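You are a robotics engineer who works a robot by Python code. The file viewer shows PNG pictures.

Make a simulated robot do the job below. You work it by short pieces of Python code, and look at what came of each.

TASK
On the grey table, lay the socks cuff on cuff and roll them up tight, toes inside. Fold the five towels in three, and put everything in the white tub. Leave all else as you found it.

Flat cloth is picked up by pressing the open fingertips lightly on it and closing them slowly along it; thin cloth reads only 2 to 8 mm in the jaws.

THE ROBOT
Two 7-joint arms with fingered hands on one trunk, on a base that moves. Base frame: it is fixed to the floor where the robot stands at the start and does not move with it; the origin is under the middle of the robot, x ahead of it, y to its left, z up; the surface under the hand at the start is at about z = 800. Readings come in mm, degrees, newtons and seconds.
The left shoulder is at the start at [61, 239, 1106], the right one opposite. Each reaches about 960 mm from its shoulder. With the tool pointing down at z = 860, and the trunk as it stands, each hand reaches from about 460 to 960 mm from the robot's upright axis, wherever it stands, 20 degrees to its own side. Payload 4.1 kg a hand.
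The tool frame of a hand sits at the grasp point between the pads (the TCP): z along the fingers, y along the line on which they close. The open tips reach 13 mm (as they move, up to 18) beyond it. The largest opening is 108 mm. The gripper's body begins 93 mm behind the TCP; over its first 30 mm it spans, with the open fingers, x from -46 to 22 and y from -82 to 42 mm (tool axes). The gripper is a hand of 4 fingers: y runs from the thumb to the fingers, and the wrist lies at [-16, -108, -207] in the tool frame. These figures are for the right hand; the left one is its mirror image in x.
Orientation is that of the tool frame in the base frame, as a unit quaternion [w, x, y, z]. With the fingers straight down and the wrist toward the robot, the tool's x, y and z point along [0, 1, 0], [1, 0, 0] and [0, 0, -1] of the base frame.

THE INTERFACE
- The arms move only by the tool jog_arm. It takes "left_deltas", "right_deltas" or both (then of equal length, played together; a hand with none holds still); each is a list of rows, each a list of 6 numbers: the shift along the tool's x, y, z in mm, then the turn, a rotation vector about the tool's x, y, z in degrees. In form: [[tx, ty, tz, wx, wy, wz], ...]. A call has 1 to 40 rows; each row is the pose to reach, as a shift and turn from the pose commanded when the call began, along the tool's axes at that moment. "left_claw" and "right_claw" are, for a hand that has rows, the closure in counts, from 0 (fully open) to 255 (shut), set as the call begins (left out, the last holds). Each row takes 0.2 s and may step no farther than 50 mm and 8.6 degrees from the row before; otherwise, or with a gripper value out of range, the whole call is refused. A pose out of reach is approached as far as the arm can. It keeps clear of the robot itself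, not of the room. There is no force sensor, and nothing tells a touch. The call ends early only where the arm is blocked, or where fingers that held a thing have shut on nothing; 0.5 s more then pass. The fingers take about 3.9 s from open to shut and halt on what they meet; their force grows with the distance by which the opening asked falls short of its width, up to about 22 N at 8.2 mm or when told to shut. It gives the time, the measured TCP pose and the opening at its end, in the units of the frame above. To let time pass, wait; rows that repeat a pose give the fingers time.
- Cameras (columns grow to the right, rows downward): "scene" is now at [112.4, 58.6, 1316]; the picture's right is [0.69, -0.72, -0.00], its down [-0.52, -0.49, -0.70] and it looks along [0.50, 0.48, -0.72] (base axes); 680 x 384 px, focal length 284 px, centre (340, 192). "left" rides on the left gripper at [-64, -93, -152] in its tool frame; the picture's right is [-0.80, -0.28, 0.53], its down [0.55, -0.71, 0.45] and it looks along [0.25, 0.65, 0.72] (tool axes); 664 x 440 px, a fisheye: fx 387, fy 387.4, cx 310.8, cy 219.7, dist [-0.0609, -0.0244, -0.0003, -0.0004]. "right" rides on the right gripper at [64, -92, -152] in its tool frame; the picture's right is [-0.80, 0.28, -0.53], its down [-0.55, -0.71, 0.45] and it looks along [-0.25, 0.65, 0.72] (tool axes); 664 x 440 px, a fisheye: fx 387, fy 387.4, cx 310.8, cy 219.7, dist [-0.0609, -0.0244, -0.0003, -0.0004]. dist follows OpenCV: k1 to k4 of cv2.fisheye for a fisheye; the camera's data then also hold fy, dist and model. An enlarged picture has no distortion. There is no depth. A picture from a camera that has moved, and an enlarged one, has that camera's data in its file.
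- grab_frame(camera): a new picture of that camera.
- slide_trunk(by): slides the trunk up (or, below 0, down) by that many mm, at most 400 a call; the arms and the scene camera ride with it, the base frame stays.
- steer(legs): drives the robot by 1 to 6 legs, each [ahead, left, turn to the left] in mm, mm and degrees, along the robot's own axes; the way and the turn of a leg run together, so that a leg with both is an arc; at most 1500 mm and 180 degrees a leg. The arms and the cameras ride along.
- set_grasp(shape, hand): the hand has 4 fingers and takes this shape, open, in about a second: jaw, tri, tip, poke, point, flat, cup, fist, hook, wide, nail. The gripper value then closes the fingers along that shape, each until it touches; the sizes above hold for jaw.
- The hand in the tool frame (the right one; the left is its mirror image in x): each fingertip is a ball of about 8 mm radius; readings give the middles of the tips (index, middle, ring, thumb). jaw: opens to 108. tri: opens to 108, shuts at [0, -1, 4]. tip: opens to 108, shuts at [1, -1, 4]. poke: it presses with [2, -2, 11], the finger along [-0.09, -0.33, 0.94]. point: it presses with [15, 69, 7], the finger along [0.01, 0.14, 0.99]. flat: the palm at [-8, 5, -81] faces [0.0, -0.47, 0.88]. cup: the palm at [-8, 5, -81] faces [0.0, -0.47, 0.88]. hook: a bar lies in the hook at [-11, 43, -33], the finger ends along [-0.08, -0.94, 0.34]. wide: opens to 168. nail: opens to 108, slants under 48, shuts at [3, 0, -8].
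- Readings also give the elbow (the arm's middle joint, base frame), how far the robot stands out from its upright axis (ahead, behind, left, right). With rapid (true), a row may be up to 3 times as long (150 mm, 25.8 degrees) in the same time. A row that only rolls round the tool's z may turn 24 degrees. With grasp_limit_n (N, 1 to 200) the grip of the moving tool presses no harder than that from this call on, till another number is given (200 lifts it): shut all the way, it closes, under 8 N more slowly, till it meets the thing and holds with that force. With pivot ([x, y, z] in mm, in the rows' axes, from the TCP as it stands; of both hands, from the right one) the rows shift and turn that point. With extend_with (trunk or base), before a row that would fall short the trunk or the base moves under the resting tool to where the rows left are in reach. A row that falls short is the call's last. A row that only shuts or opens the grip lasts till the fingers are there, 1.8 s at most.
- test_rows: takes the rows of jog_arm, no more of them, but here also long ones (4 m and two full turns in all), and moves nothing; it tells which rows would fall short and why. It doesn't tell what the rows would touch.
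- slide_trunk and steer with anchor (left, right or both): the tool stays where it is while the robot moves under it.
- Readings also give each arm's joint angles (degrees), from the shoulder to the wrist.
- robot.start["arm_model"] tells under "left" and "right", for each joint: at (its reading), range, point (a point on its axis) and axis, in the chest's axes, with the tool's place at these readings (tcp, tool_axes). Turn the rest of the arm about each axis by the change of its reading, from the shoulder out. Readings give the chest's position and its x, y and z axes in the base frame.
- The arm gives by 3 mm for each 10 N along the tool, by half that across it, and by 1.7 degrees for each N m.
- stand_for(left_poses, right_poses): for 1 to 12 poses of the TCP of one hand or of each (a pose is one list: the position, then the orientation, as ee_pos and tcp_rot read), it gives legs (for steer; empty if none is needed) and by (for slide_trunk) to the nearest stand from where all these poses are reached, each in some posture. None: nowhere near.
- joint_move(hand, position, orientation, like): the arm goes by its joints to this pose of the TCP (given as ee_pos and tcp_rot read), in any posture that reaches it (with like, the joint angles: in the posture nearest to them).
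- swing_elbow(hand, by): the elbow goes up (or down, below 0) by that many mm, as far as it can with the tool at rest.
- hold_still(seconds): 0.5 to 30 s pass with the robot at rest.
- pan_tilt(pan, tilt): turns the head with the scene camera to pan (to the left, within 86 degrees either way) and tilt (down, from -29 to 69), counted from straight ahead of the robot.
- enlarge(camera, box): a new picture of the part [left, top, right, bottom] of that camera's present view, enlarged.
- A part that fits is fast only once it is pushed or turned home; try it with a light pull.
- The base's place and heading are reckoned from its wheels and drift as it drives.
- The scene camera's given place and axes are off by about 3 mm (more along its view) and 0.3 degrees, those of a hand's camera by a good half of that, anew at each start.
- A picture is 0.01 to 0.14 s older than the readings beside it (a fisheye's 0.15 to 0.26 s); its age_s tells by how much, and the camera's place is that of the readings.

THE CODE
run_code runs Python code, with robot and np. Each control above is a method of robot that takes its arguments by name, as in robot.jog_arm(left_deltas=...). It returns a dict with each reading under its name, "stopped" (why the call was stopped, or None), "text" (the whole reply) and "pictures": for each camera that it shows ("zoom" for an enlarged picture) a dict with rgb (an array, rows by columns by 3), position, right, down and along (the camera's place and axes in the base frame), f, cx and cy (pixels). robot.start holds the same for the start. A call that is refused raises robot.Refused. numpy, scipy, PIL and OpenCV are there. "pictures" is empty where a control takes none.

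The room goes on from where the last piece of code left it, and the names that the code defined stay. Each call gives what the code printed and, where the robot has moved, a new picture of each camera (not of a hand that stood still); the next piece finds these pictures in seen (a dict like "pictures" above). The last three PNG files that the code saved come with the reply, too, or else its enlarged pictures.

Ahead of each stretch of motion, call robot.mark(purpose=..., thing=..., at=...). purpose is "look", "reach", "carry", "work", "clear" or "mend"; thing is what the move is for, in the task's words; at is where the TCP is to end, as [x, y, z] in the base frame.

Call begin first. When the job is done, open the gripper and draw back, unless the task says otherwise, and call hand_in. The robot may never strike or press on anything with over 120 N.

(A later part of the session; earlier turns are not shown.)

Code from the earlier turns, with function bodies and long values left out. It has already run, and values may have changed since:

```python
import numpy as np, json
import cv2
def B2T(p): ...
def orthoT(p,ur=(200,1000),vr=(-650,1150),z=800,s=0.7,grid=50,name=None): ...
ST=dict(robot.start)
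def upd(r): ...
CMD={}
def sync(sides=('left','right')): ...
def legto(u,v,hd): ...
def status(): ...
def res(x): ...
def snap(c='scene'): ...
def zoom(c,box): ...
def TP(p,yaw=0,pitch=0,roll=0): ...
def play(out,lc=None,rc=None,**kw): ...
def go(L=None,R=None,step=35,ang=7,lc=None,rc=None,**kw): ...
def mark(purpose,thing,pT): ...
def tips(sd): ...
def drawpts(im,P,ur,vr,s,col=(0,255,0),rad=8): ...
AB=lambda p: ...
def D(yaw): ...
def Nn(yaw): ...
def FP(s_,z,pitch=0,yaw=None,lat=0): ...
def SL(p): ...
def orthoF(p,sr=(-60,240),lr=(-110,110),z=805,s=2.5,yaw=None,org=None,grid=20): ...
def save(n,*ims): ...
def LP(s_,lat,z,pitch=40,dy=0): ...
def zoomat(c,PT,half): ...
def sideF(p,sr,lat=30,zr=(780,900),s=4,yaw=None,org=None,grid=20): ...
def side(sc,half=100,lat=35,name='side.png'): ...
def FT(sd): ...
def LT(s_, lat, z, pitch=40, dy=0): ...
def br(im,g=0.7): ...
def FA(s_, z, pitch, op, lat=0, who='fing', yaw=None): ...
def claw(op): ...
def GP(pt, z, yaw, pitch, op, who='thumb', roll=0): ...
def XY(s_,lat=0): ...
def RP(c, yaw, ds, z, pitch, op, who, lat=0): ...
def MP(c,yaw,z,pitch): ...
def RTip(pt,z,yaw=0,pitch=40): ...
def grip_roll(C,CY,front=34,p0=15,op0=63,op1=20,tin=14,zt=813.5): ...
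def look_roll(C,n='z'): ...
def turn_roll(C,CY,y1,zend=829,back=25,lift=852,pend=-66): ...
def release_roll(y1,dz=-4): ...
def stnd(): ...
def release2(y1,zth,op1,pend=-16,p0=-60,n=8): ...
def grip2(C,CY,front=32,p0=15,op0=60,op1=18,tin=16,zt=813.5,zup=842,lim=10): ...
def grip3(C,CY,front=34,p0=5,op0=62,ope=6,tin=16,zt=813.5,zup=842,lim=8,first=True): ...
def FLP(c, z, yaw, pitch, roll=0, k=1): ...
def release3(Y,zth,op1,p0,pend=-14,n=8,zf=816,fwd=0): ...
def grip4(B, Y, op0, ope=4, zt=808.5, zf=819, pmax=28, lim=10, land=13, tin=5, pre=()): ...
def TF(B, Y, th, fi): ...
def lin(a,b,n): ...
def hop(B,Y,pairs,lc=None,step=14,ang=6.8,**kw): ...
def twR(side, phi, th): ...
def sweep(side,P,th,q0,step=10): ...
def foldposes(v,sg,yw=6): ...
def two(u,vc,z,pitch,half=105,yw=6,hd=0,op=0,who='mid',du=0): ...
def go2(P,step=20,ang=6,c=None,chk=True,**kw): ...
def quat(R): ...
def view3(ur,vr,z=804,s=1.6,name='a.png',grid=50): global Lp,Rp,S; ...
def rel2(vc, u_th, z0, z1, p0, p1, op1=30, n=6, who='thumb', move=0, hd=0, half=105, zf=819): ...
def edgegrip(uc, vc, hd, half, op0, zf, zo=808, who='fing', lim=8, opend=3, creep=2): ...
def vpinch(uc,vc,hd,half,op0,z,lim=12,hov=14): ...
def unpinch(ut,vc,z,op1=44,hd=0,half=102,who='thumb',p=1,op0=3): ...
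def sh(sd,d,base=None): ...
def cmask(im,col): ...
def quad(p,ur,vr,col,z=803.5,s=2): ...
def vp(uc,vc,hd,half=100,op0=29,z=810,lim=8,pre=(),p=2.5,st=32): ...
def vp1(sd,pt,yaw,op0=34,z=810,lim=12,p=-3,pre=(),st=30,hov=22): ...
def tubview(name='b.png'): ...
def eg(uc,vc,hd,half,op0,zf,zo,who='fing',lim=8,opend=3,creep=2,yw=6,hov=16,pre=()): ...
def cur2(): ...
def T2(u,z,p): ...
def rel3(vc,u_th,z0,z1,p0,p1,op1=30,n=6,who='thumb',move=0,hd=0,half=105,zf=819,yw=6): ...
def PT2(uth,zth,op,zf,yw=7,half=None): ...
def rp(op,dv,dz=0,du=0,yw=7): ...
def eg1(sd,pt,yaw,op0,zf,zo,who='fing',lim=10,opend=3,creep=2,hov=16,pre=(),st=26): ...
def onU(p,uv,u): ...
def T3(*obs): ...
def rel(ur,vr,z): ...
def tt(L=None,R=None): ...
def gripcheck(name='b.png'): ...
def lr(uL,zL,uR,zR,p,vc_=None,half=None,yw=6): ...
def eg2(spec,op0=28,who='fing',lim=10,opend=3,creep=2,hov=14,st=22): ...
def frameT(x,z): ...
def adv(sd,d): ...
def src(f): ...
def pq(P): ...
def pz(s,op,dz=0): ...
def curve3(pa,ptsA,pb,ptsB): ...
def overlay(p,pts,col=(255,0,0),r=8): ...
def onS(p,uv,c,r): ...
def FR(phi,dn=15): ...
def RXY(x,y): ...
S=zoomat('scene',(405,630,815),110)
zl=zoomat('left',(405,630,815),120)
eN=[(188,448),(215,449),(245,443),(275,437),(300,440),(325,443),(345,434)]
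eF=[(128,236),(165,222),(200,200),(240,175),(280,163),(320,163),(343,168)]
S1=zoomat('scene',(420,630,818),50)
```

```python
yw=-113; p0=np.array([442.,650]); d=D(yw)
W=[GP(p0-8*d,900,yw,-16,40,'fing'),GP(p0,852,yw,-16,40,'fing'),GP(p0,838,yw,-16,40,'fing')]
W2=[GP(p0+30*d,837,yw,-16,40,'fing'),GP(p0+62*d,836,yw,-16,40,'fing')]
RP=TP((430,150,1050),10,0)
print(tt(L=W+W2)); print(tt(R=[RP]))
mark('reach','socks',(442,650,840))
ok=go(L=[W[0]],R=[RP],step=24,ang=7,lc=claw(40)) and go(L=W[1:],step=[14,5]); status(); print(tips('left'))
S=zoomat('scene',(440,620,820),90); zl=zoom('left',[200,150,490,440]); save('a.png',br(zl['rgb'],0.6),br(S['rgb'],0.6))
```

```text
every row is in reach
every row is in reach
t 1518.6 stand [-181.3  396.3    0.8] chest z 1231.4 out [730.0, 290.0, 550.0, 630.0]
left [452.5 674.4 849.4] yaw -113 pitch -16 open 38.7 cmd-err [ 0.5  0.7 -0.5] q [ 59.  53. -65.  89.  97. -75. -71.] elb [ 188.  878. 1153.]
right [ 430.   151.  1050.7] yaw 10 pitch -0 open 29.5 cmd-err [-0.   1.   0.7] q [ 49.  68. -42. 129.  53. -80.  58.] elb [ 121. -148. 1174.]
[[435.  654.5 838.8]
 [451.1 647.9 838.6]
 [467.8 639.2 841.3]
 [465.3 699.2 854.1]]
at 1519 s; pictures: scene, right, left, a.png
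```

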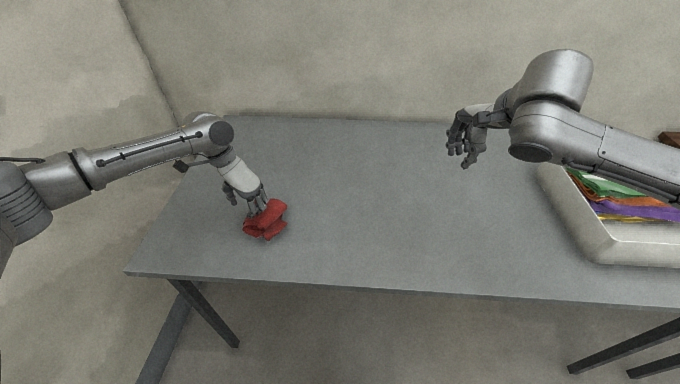

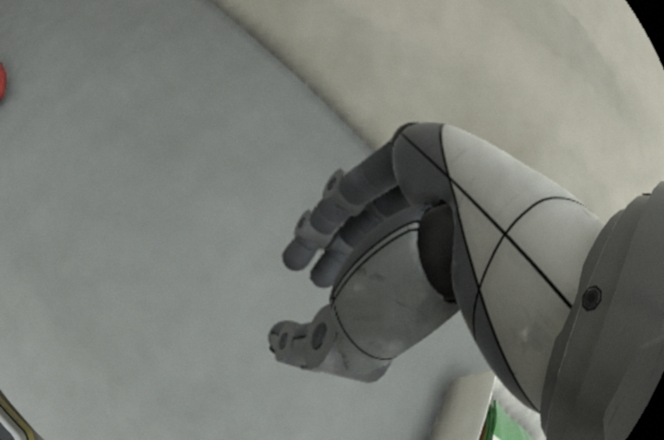

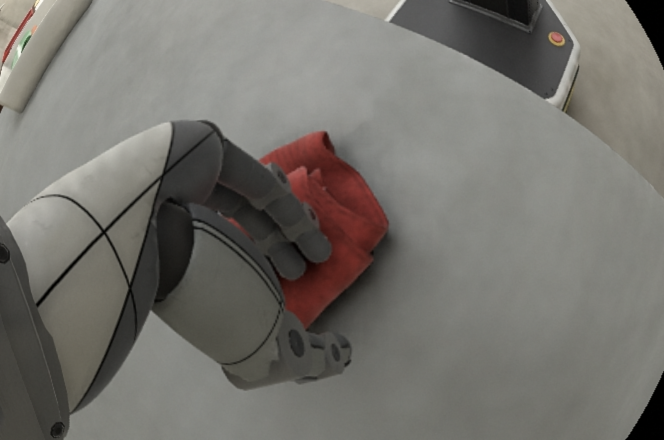

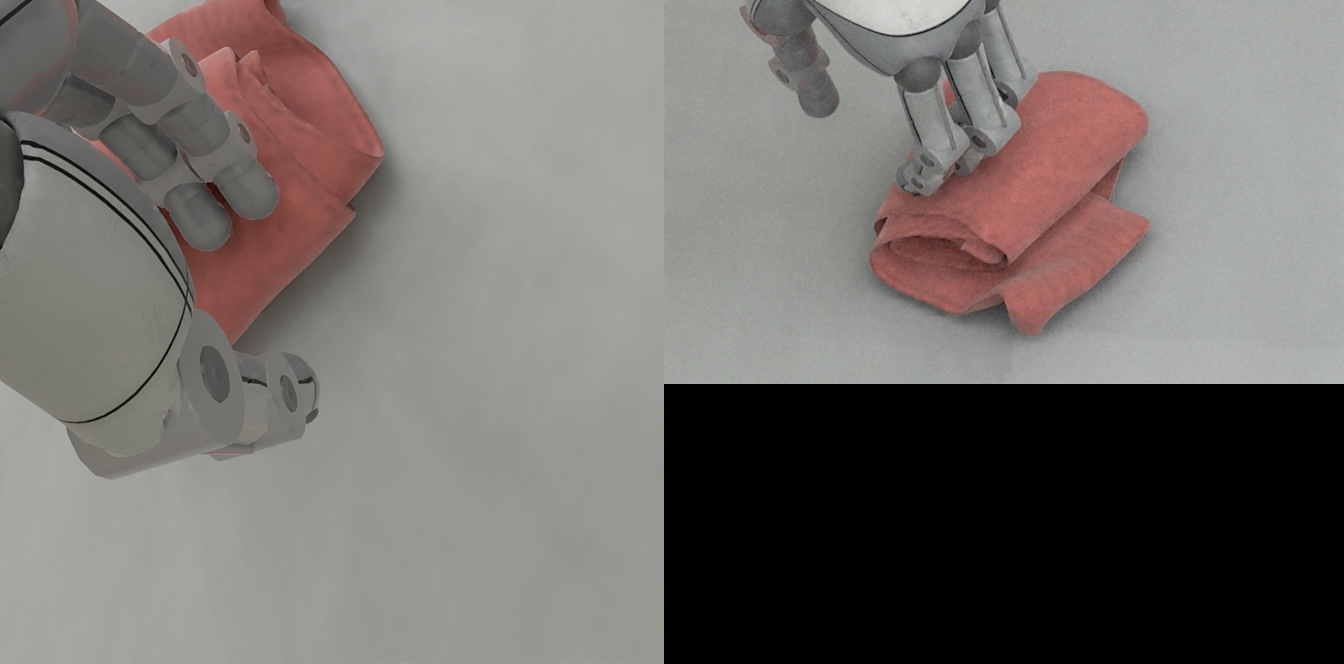

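```python
mark('work','socks',(418,593,837))
go(L=W2[:1],step=5); print(tips('left'))
S=zoomat('scene',(440,620,820),90); zl=zoom('left',[200,100,490,390]); save('a.png',br(zl['rgb'],0.6),br(S['rgb'],0.6))
```

```text
[[422.8 626.5 838.4]
 [438.9 619.8 838.3]
 [455.6 611.1 841. ]
 [453.3 671.2 853.9]]
at 1521 s; pictures: scene, left, a.png
```

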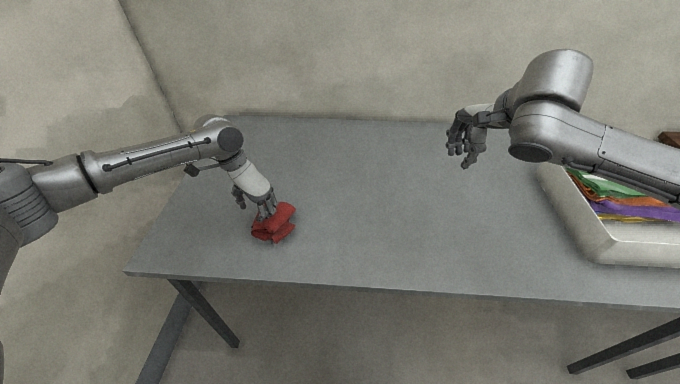

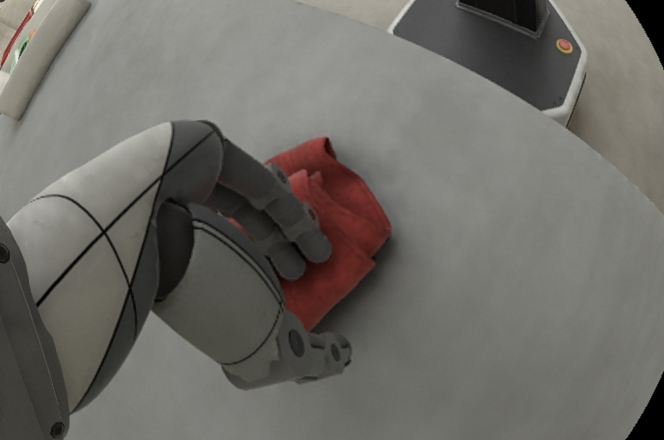

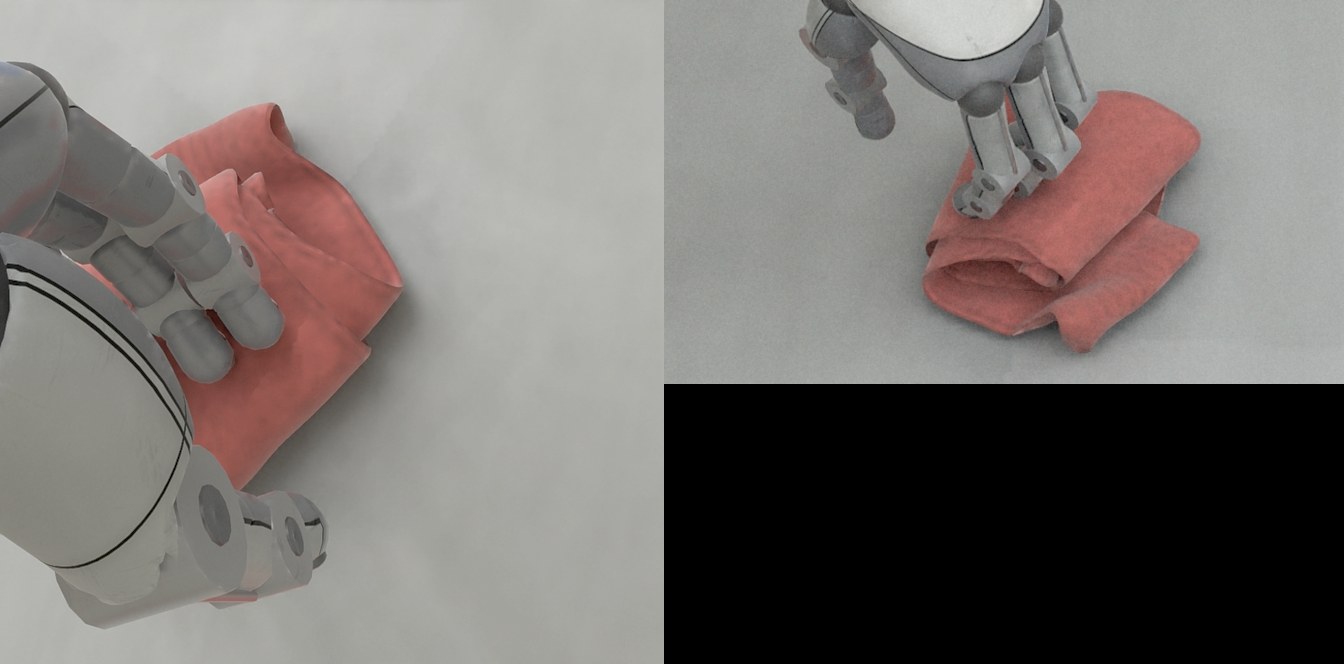

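```python
yw=-108; d=D(yw); cR=np.array([426.,601])
mark('reach','socks',(426,601,818))
W=[GP(p0+30*D(-113),862,-113,-14,45,'fing'),GP(cR,866,yw,4,87,'mid')]
go(L=W,step=[8,4],ang=4,lc=claw(88)); status(); print(tips('left'))
S=zoomat('scene',(430,600,820),90); zl=zoom('left',[180,80,540,440])
T_=tips('left'); pts=[t+np.array([0,0,-50.]) for t in T_]
save('a.png',overlay(zl,pts),overlay(S,pts)); save('b.png',orthoT(zl,(340,510),(500,700),z=820,s=3.5,grid=20))
```

```text
t 1524.7 stand [-181.3  396.3    0.8] chest z 1230.1 out [720.0, 290.0, 550.0, 630.0]
left [425.8 601.6 869.3] yaw -108 pitch 4 open 90.5 cmd-err [-0.3  0.4 -0.7] q [ 55.  52. -57.  89. 112. -72. -72.] elb [ 181.  880. 1132.]
right [ 430.   150.9 1050.8] yaw 10 pitch -0 open 29.5 cmd-err [-0.   0.9  0.8] q [ 49.  68. -42. 129.  54. -80.  58.] elb [ 122. -148. 1174.]
[[401.8 554.7 868.9]
 [418.2 549.2 868.3]
 [436.7 543.5 873. ]
 [448.2 648.9 862. ]]
at 1525 s; pictures: scene, left, a.png, b.png
```

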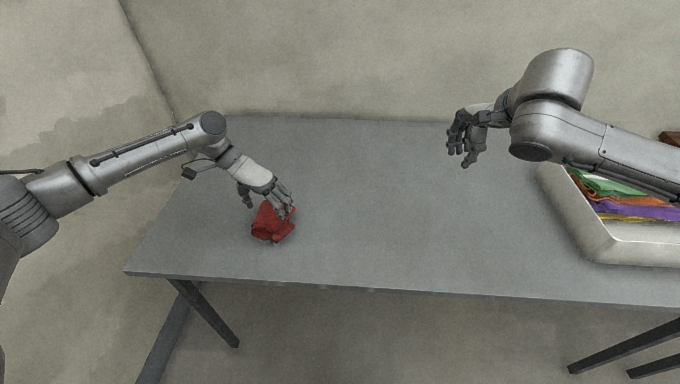

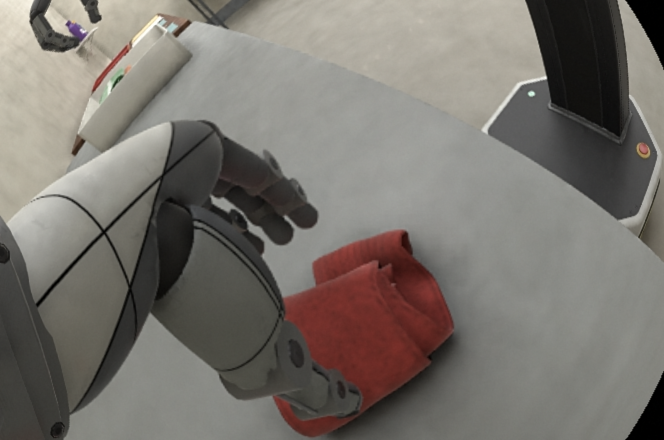

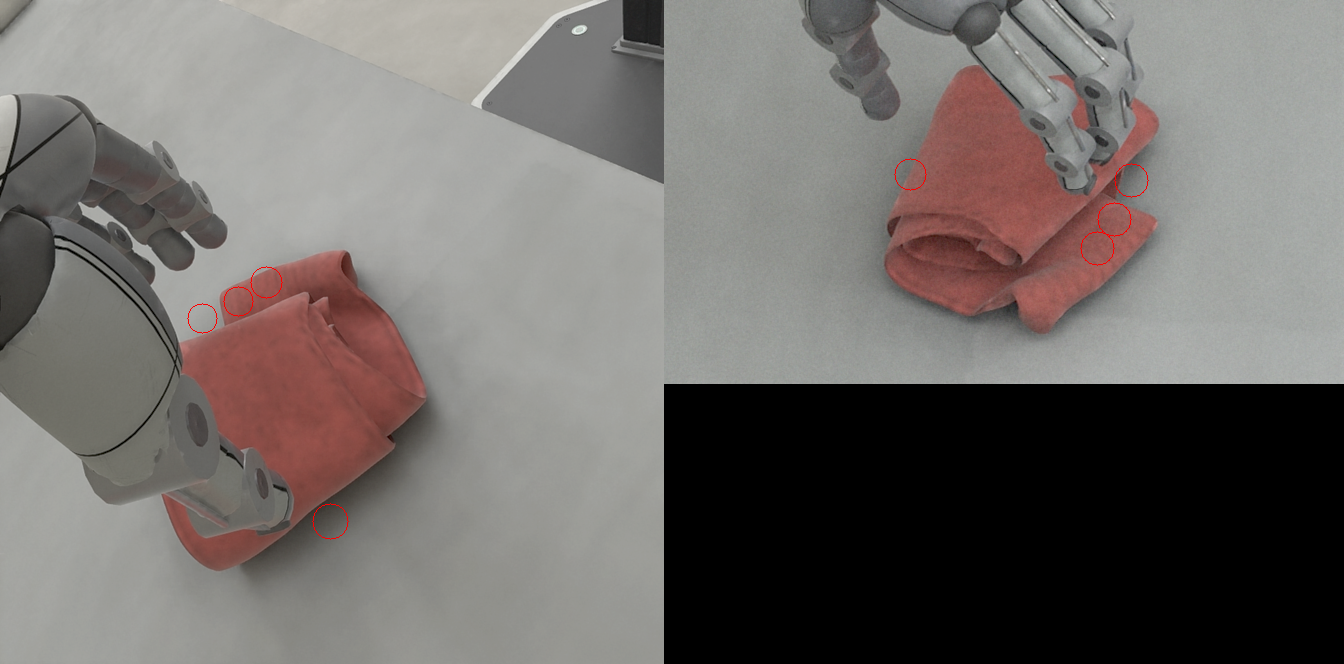

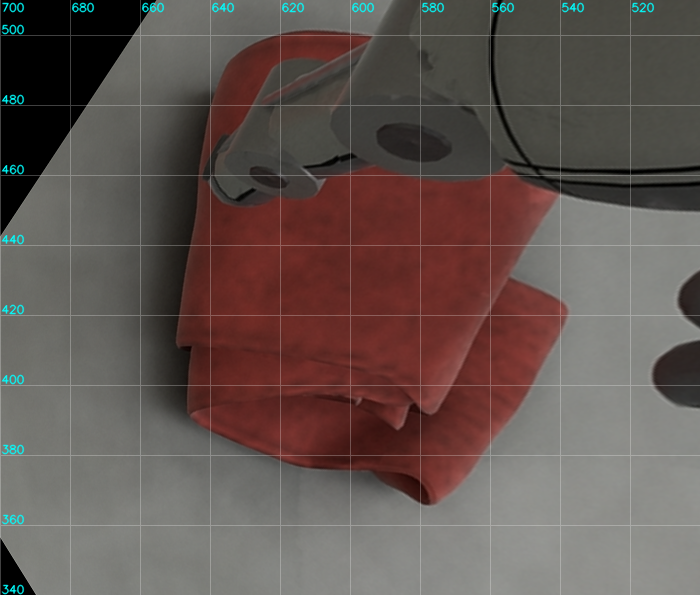

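```python
yw=-112; cR=np.array([427.,604.5])
go(L=[GP(cR,840,yw,5,90,'mid'),GP(cR,816,yw,5,90,'mid')],step=[10,6]); print(tips('left'))
rows=[]
for i in range(9):
    o=max(40,90-5.6*(i+0.5)); dz=np.interp(o,[16,30,45,60,77,90],[29,22,13,5,0,0]); rows.append(GP(cR,816+dz,yw,5,o,'mid'))
ok=play({'left':rows},lc=claw(40),grasp_limit_n=9); print(ok); status(); print(tips('left'))
S=zoomat('scene',(430,600,830),80); zl=zoom('left',[220,130,520,430]); zr=zoomat('right',(430,600,830),90)
save('a.png',br(zl['rgb'],0.55),br(S['rgb'],0.55))
```

```text
[[400.5 559.6 820.4]
 [416.5 553.1 819.9]
 [434.6 546.3 824.6]
 [453.  650.4 811.5]]
True
t 1529.7 stand [-181.3  396.3    0.8] chest z 1230.8 out [730.0, 290.0, 540.0, 630.0]
left [427.3 605.2 834.1] yaw -112 pitch 5 open 27.3 cmd-err [ 0.1  0.4 -0.4] q [ 54.  49. -57.  83. 113. -74. -80.] elb [ 185.  866. 1114.]
right [ 429.9  150.8 1050.6] yaw 10 pitch -0 open 29.5 cmd-err [-0.1  0.8  0.6] q [ 49.  68. -42. 129.  54. -80.  58.] elb [ 122. -148. 1174.]
[[411.6 591.8 831.1]
 [428.5 584.6 831.6]
 [448.1 582.8 834.6]
 [438.9 627.7 828.6]]
at 1531 s; pictures: scene, left, a.png
```

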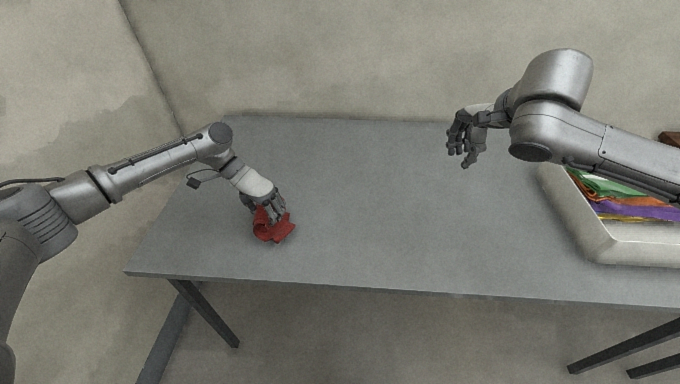

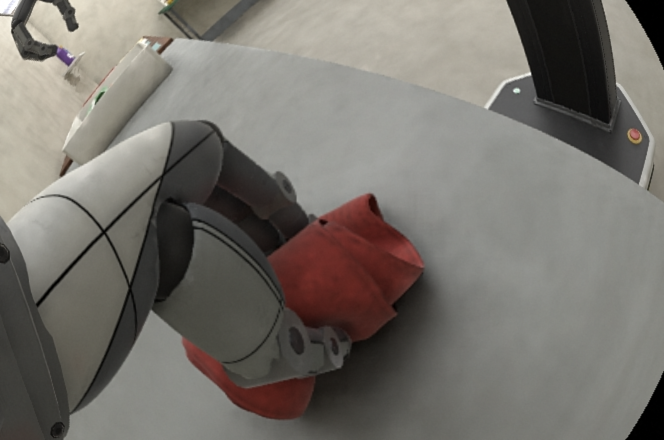

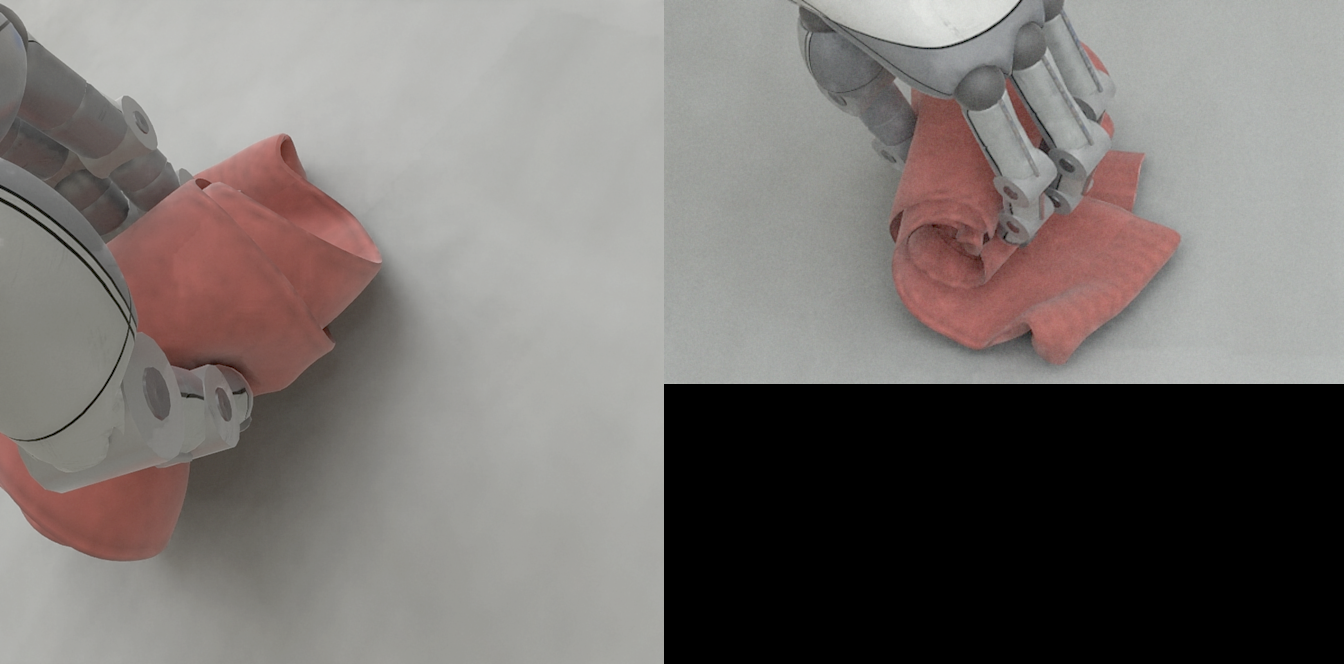

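```python
rows=[GP(cR,833+1.6*i,yw,5,0,'mid') for i in range(1,6)]
ok=play({'left':rows},lc=255,grasp_limit_n=10); print(ok,ST['left_opening']); 
t=np.array(ST['left_fingertips']); print(np.linalg.norm(t[0]-t[3]),np.linalg.norm(t[1]-t[3]))
S=zoomat('scene',(430,600,830),80); zl=zoom('left',[220,130,520,430])
save('a.png',br(zl['rgb'],0.55),br(S['rgb'],0.55))
```

```text
True 13.8
29.58952517361507 31.055595309058237
at 1533 s; pictures: scene, left, a.png
```

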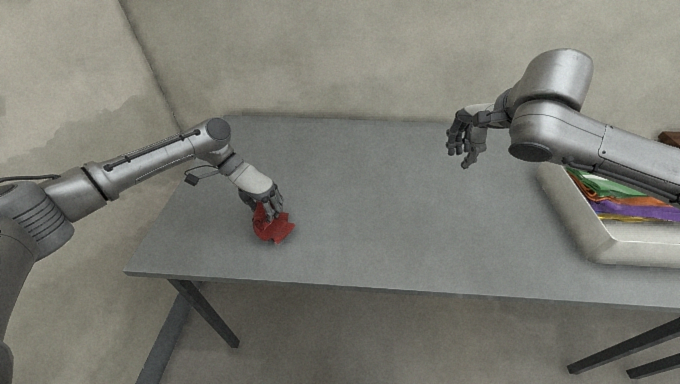

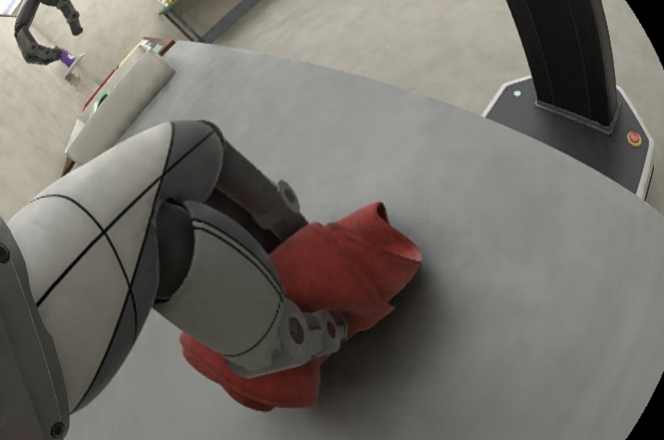

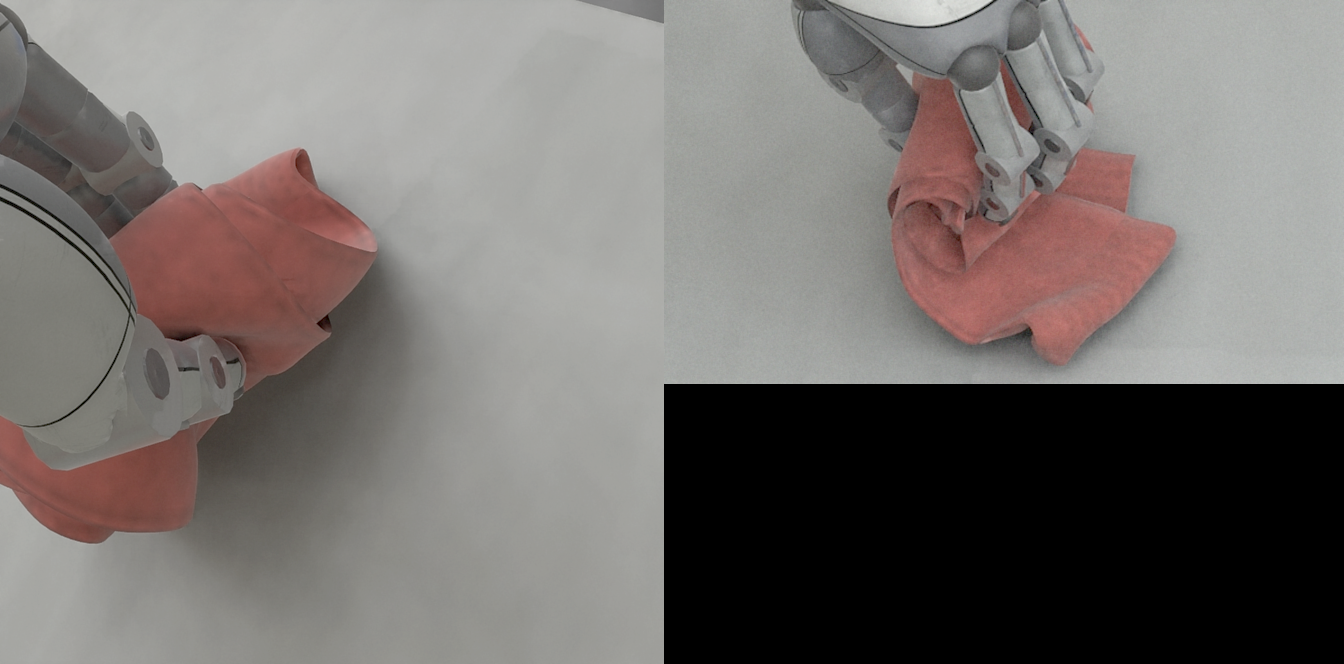

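```python
mark('carry','socks',(490,575,1035))
W=[GP(cR,880,yw,4,0,'mid'),GP((490,575),1035,-94,0,0,'mid')]
print(tt(L=W)); ok=go(L=W,step=[9,20]); status()
S=zoomat('scene',(490,575,1000),110); zr=zoomat('right',(490,575,1000),120); zl=zoom('left',[200,130,510,440])
save('a.png',br(S['rgb'],0.55)); save('b.png',br(zl['rgb'],0.55))
```

```text
every row is in reach
t 1536.8 stand [-181.3  396.3    0.8] chest z 1232.5 out [750.0, 290.0, 540.0, 630.0]
left [ 489.5  575.3 1039.3] yaw -94 pitch 0 open 13.3 cmd-err [-0.5  0.3  0.3] q [ 71.  53. -54.  88. 112. -75. -49.] elb [ 216.  861. 1223.]
right [ 429.9  150.8 1050.6] yaw 10 pitch -0 open 29.5 cmd-err [-0.1  0.8  0.6] q [ 49.  68. -42. 129.  53. -80.  58.] elb [ 121. -148. 1175.]
at 1538 s; pictures: scene, left, a.png, b.png
```

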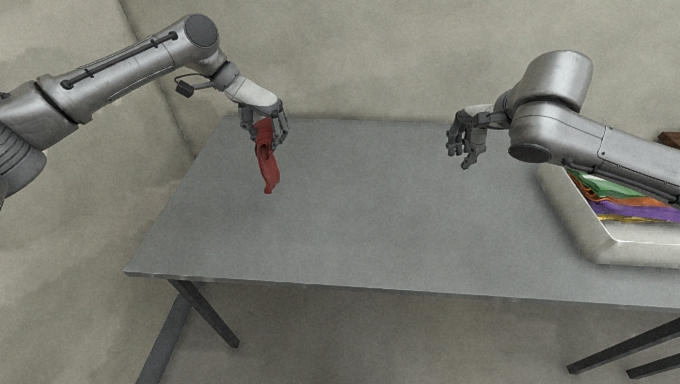

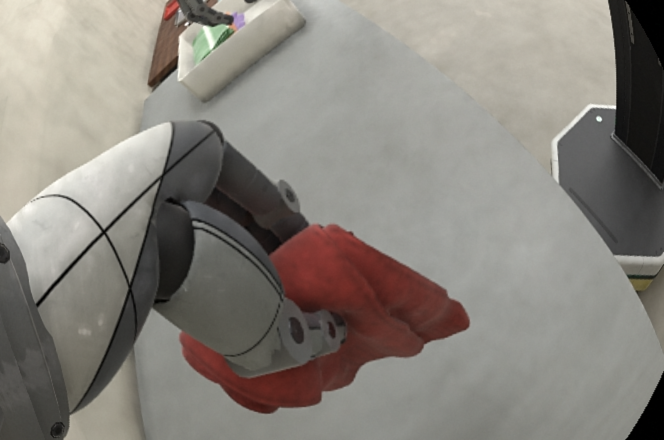

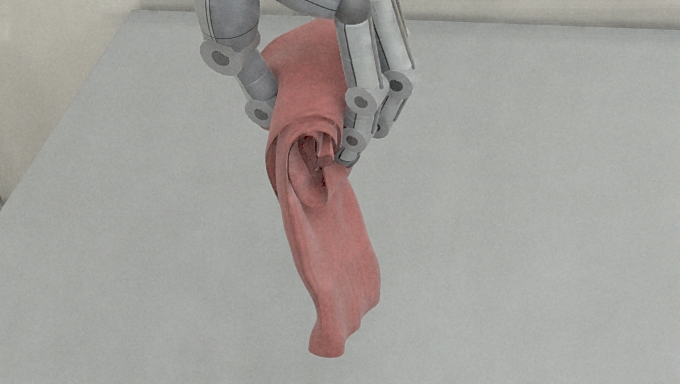

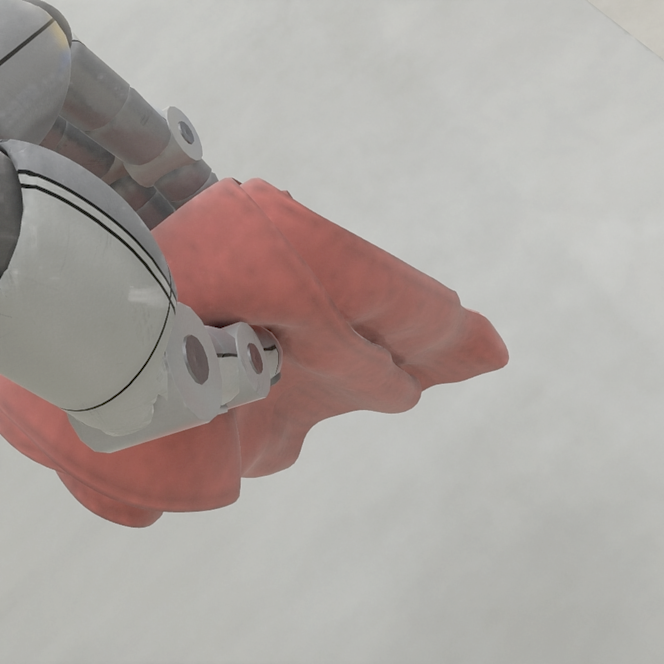

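```python
g=B2T(CMD['left'][0])
a=T3((S,(327,355)),(zl,(506,358))); b=T3((S,(315,122)),(zl,(262,182))); print('tail corner',a[0]-g,a[1],'top near',b[0]-g,b[1])
print('roll bottom near',onU(S,(312,207),b[0][0])-g,'tail far',onU(S,(379,303),g[0]+20)-g)
print('ear',T3((S,(260,52)),(zl,(150,520)))[0]-g)
mark('carry','socks',(515,-245,1039))
upd(robot.steer(legs=[legto(-160,-415,-1)])); sync(); status()
S=zoomat('scene',(520,-300,900),200); save('a.png',br(S['rgb'],0.7))
Lp=snap('left'); Rp=snap('right'); save('b.png',orthoT(S,(400,700),(-400,-150),z=895,s=2.2,grid=20),orthoT(Lp,(400,700),(-400,-150),z=895,s=2.2,grid=20))
zr=zoomat('right',(520,-260,960),170); save('c.png',br(zr['rgb'],0.6))
```

```text
tail corner [ -49.3   17.  -119.5] [2.7 2.7] top near [-31.4  -3.4  30.4] [1.2 1.2]
roll bottom near [-31.4   7.8 -22.8] tail far [  20.    -0.6 -143.1]
ear [37.6 44.3 20.5]
t 1542.8 stand [-165.  -418.8   -1.5] chest z 1232.4 out [750.0, 290.0, 540.0, 630.0]
left [ 515.6 -267.1 1038.8] yaw -96 pitch 0 open 13.3 cmd-err [0. 0. 0.] q [ 71.  53. -54.  88. 112. -75. -49.] elb [ 252.   28. 1222.]
right [ 440.  -689.7 1050.6] yaw 8 pitch -0 open 29.5 cmd-err [0. 0. 0.] q [ 49.  68. -42. 129.  53. -80.  58.] elb [ 120. -977. 1175.]
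at 1544 s; pictures: scene, right, left, a.png, b.png, c.png
```

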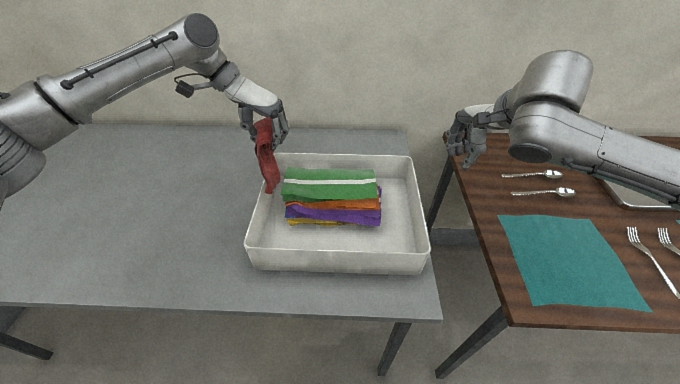

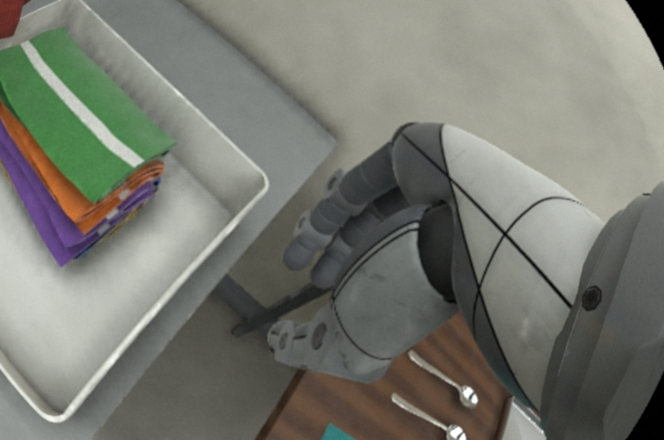

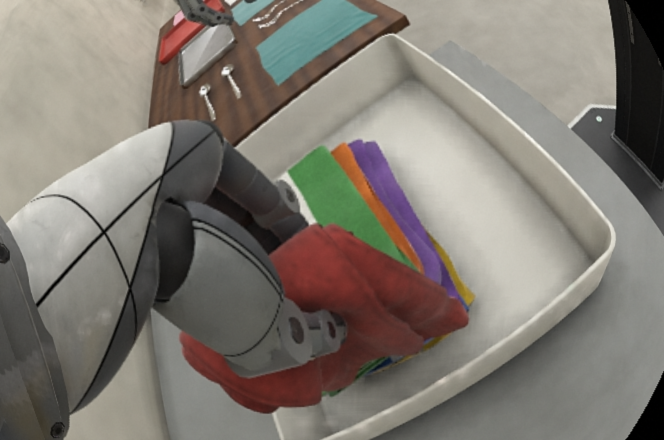

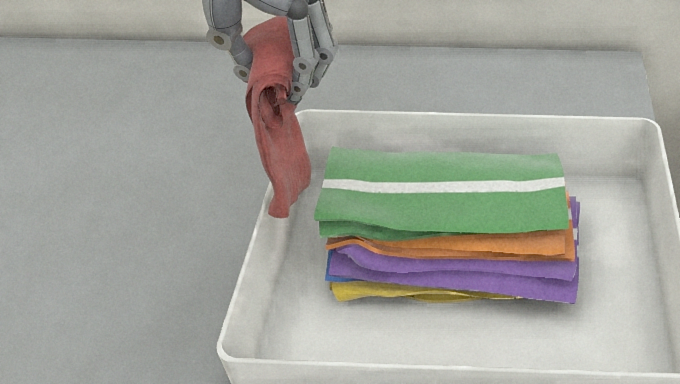

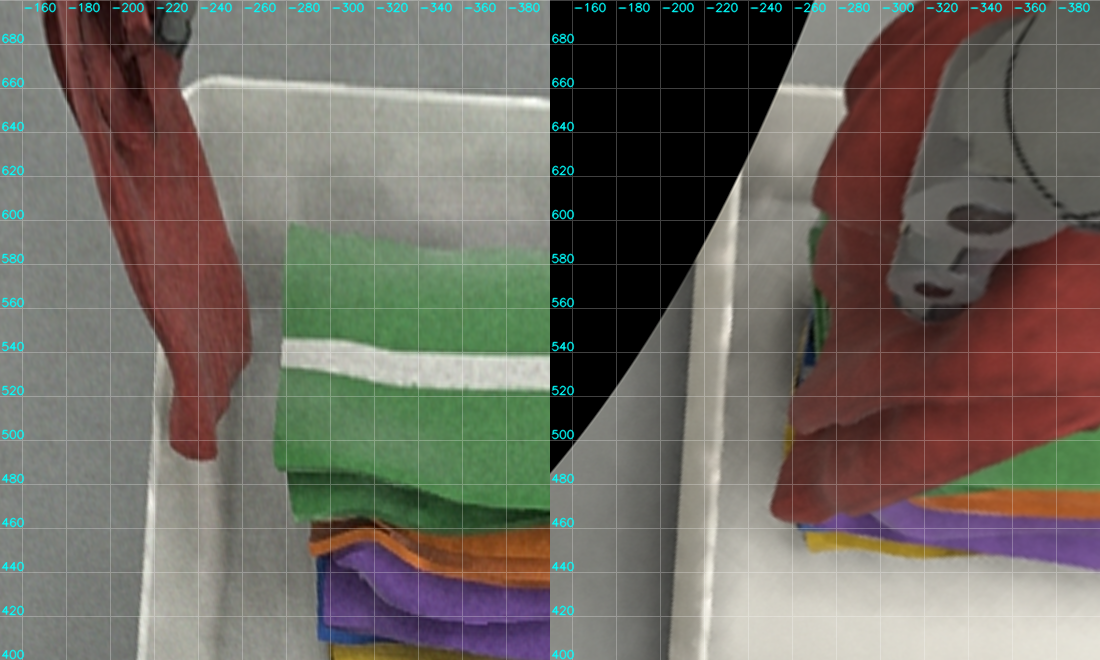

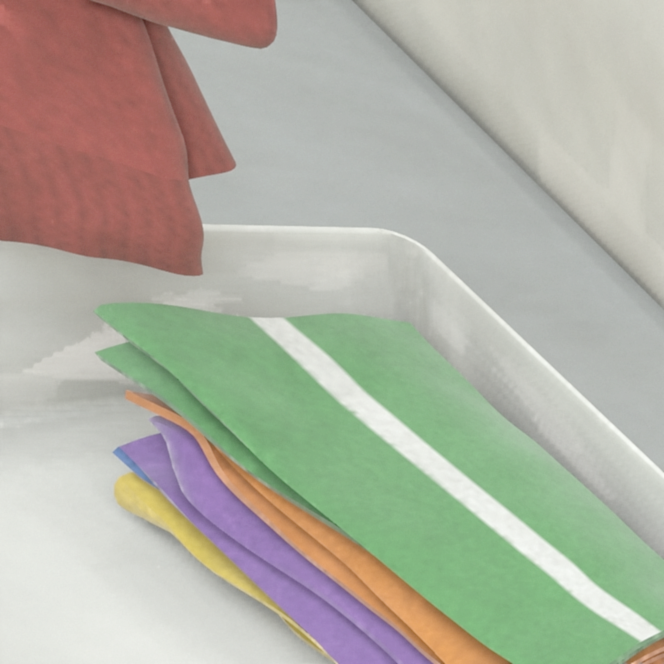

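```python
S0=zoomat('scene',(520,-400,850),190)
W=[GP((520,-500),960,2,1,55,'mid'),GP((538,-445),905,-2,1,55,'mid'),GP((538,-445),884,-2,1,55,'mid')]
print(tt(R=W)); mark('reach','towels',(538,-445,884))
go(R=W,step=[26,18,5],rc=claw(55),grasp_limit_n=200) if False else go(R=W,step=[26,18,5],rc=claw(55))
status(); print(tips('right'))
S=zoomat('scene',(520,-400,850),190); save('a.png',br(S0['rgb']),br(S['rgb'])); Rp=snap('right'); save('b.png',br(Rp['rgb']))
```

```text
every row is in reach
t 1548.0 stand [-164.9 -418.9   -1.5] chest z 1232.8 out [770.0, 290.0, 540.0, 390.0]
left [ 515.7 -265.6 1038.5] yaw -96 pitch 0 open 13.3 cmd-err [ 0.1  1.4 -0.3] q [ 71.  53. -54.  88. 112. -75. -49.] elb [ 252.   29. 1222.]
right [ 537.7 -443.9  888. ] yaw -2 pitch 1 open 54.3 cmd-err [-0.3  1.1  0. ] q [ 57.  25. -65.  94.  25. -82.  76.] elb [ 245. -748. 1060.]
[[ 573.2 -436.1  885.5]
 [ 572.9 -454.4  884.3]
 [ 573.6 -473.2  888.6]
 [ 501.7 -445.6  884.6]]
at 1548 s; pictures: scene, right, a.png, b.png
```

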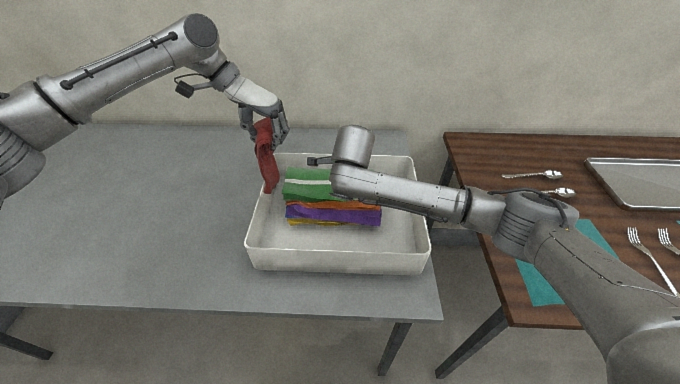

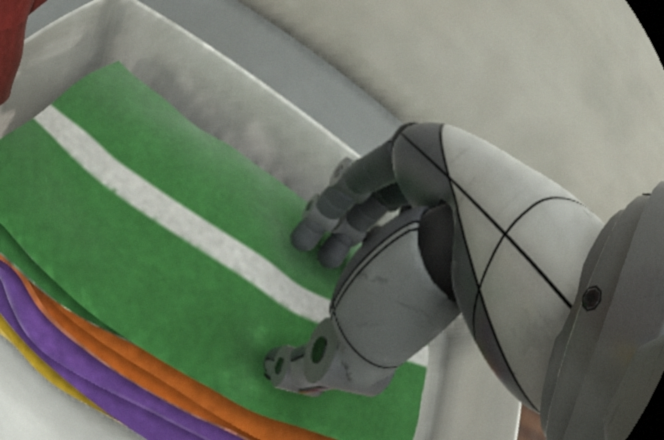

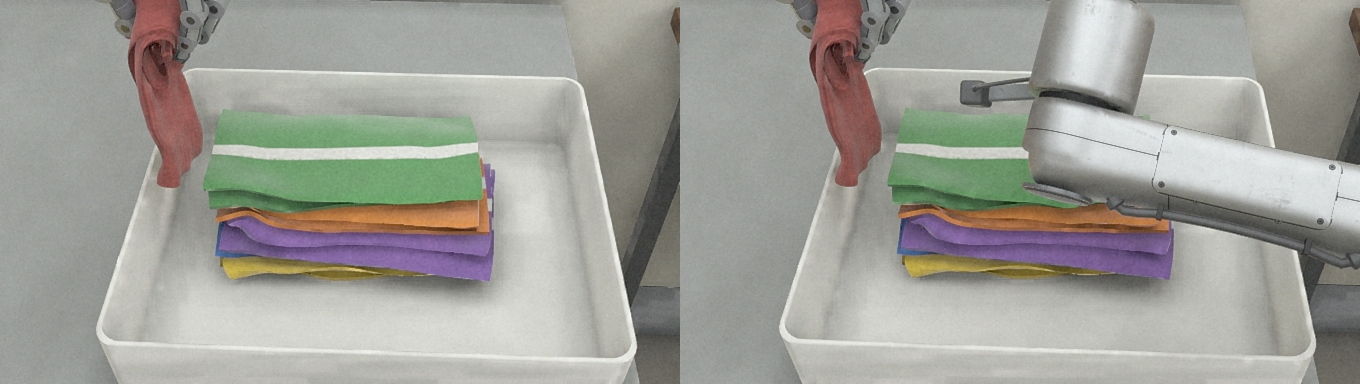

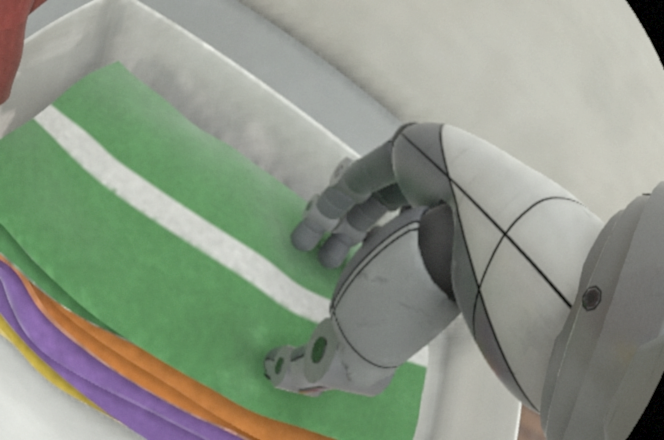

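```python
mark('work','towels',(537,-468,878))
go(R=[GP((538,-445),878,-2,1,55,'mid'),GP((537.5,-454),878,-2,1,55,'mid')],step=[3,3]); status(); print(tips('right'))
S=zoomat('scene',(520,-400,850),190)
def shift(a,b,box):
    x0,y0,x1,y1=box; A=cv2.cvtColor(a['rgb'],cv2.COLOR_RGB2GRAY); B=cv2.cvtColor(b['rgb'],cv2.COLOR_RGB2GRAY)
    r=cv2.matchTemplate(B[y0-14:y1+14,x0-14:x1+45],A[y0:y1,x0:x1],cv2.TM_CCOEFF_NORMED); j,i=np.unravel_index(r.argmax(),r.shape); return i-14,j-14,round(float(r.max()),2)
bx={'green':(198,135,235,195),'orange':(210,203,245,222),'blue':(210,238,240,260),'yellow':(215,260,245,285),'purpleR':(475,255,502,288),'tub':(92,315,125,350)}
for k,b in bx.items(): print(k,shift(S0,S,b))
save('a.png',br(S0['rgb']),br(S['rgb']))
```

```text
t 1549.7 stand [-164.9 -418.9   -1.5] chest z 1232.8 out [770.0, 290.0, 540.0, 390.0]
left [ 515.7 -265.5 1038.5] yaw -96 pitch 0 open 13.3 cmd-err [ 0.1  1.5 -0.3] q [ 71.  53. -54.  88. 112. -75. -49.] elb [ 252.   29. 1222.]
right [ 536.8 -452.1  883. ] yaw -2 pitch 1 open 54.8 cmd-err [-0.6  1.9  1. ] q [ 56.  26. -65.  94.  24. -81.  76.] elb [ 242. -754. 1057.]
[[ 572.3 -444.3  880.5]
 [ 571.4 -463.3  878. ]
 [ 572.7 -481.4  883.6]
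 [ 500.9 -453.7  879.6]]
green (np.int64(7), np.int64(-3), 0.84)
orange (np.int64(4), np.int64(-5), 0.69)
blue (np.int64(2), np.int64(-3), 0.96)
yellow (np.int64(2), np.int64(-3), 0.93)
purpleR (np.int64(1), np.int64(-2), 0.98)
tub (np.int64(2), np.int64(-2), 0.97)
at 1550 s; pictures: scene, right, a.png
```

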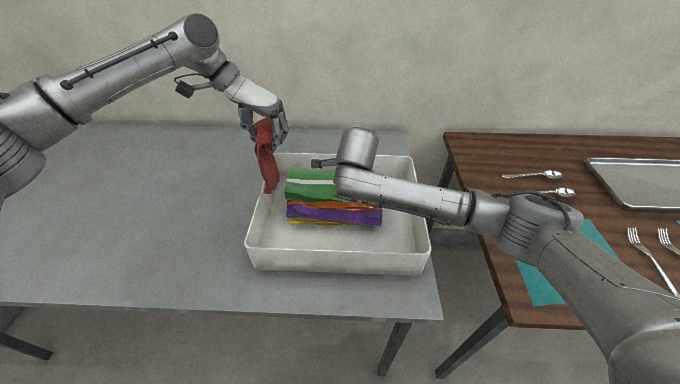

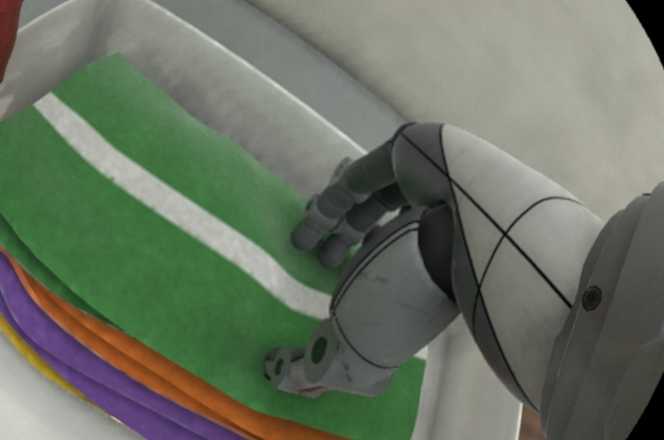

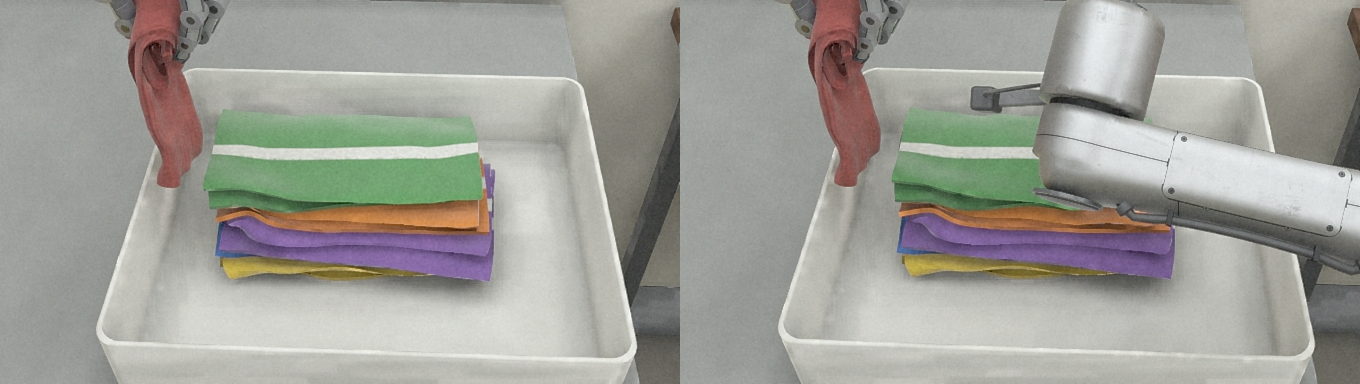

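```python
go(R=[GP((537,-460),878,-2,1,55,'mid')],step=3); status(); print(tips('right'))
S=zoomat('scene',(520,-400,850),190)
for k,b in bx.items(): print(k,shift(S0,S,b))
save('a.png',br(S0['rgb']),br(S['rgb']))
```

```text
t 1552.3 stand [-164.9 -418.9   -1.5] chest z 1232.8 out [770.0, 290.0, 540.0, 400.0]
left [ 515.6 -265.4 1038.5] yaw -96 pitch 0 open 13.3 cmd-err [ 0.1  1.6 -0.3] q [ 71.  53. -54.  88. 112. -75. -49.] elb [ 252.   29. 1222.]
right [ 536.7 -457.7  882.5] yaw -2 pitch 1 open 54.8 cmd-err [-0.2  2.3  0.5] q [ 56.  27. -65.  95.  24. -81.  76.] elb [ 239. -758. 1057.]
[[ 572.2 -449.9  880. ]
 [ 572.6 -467.9  878.4]
 [ 572.6 -487.   883.1]
 [ 500.7 -459.1  878. ]]
green (np.int64(11), np.int64(-3), 0.83)
orange (np.int64(6), np.int64(-4), 0.7)
blue (np.int64(5), np.int64(-3), 0.95)
yellow (np.int64(5), np.int64(-3), 0.92)
purpleR (np.int64(5), np.int64(-2), 0.97)
tub (np.int64(2), np.int64(-2), 0.97)
at 1553 s; pictures: scene, right, a.png
```

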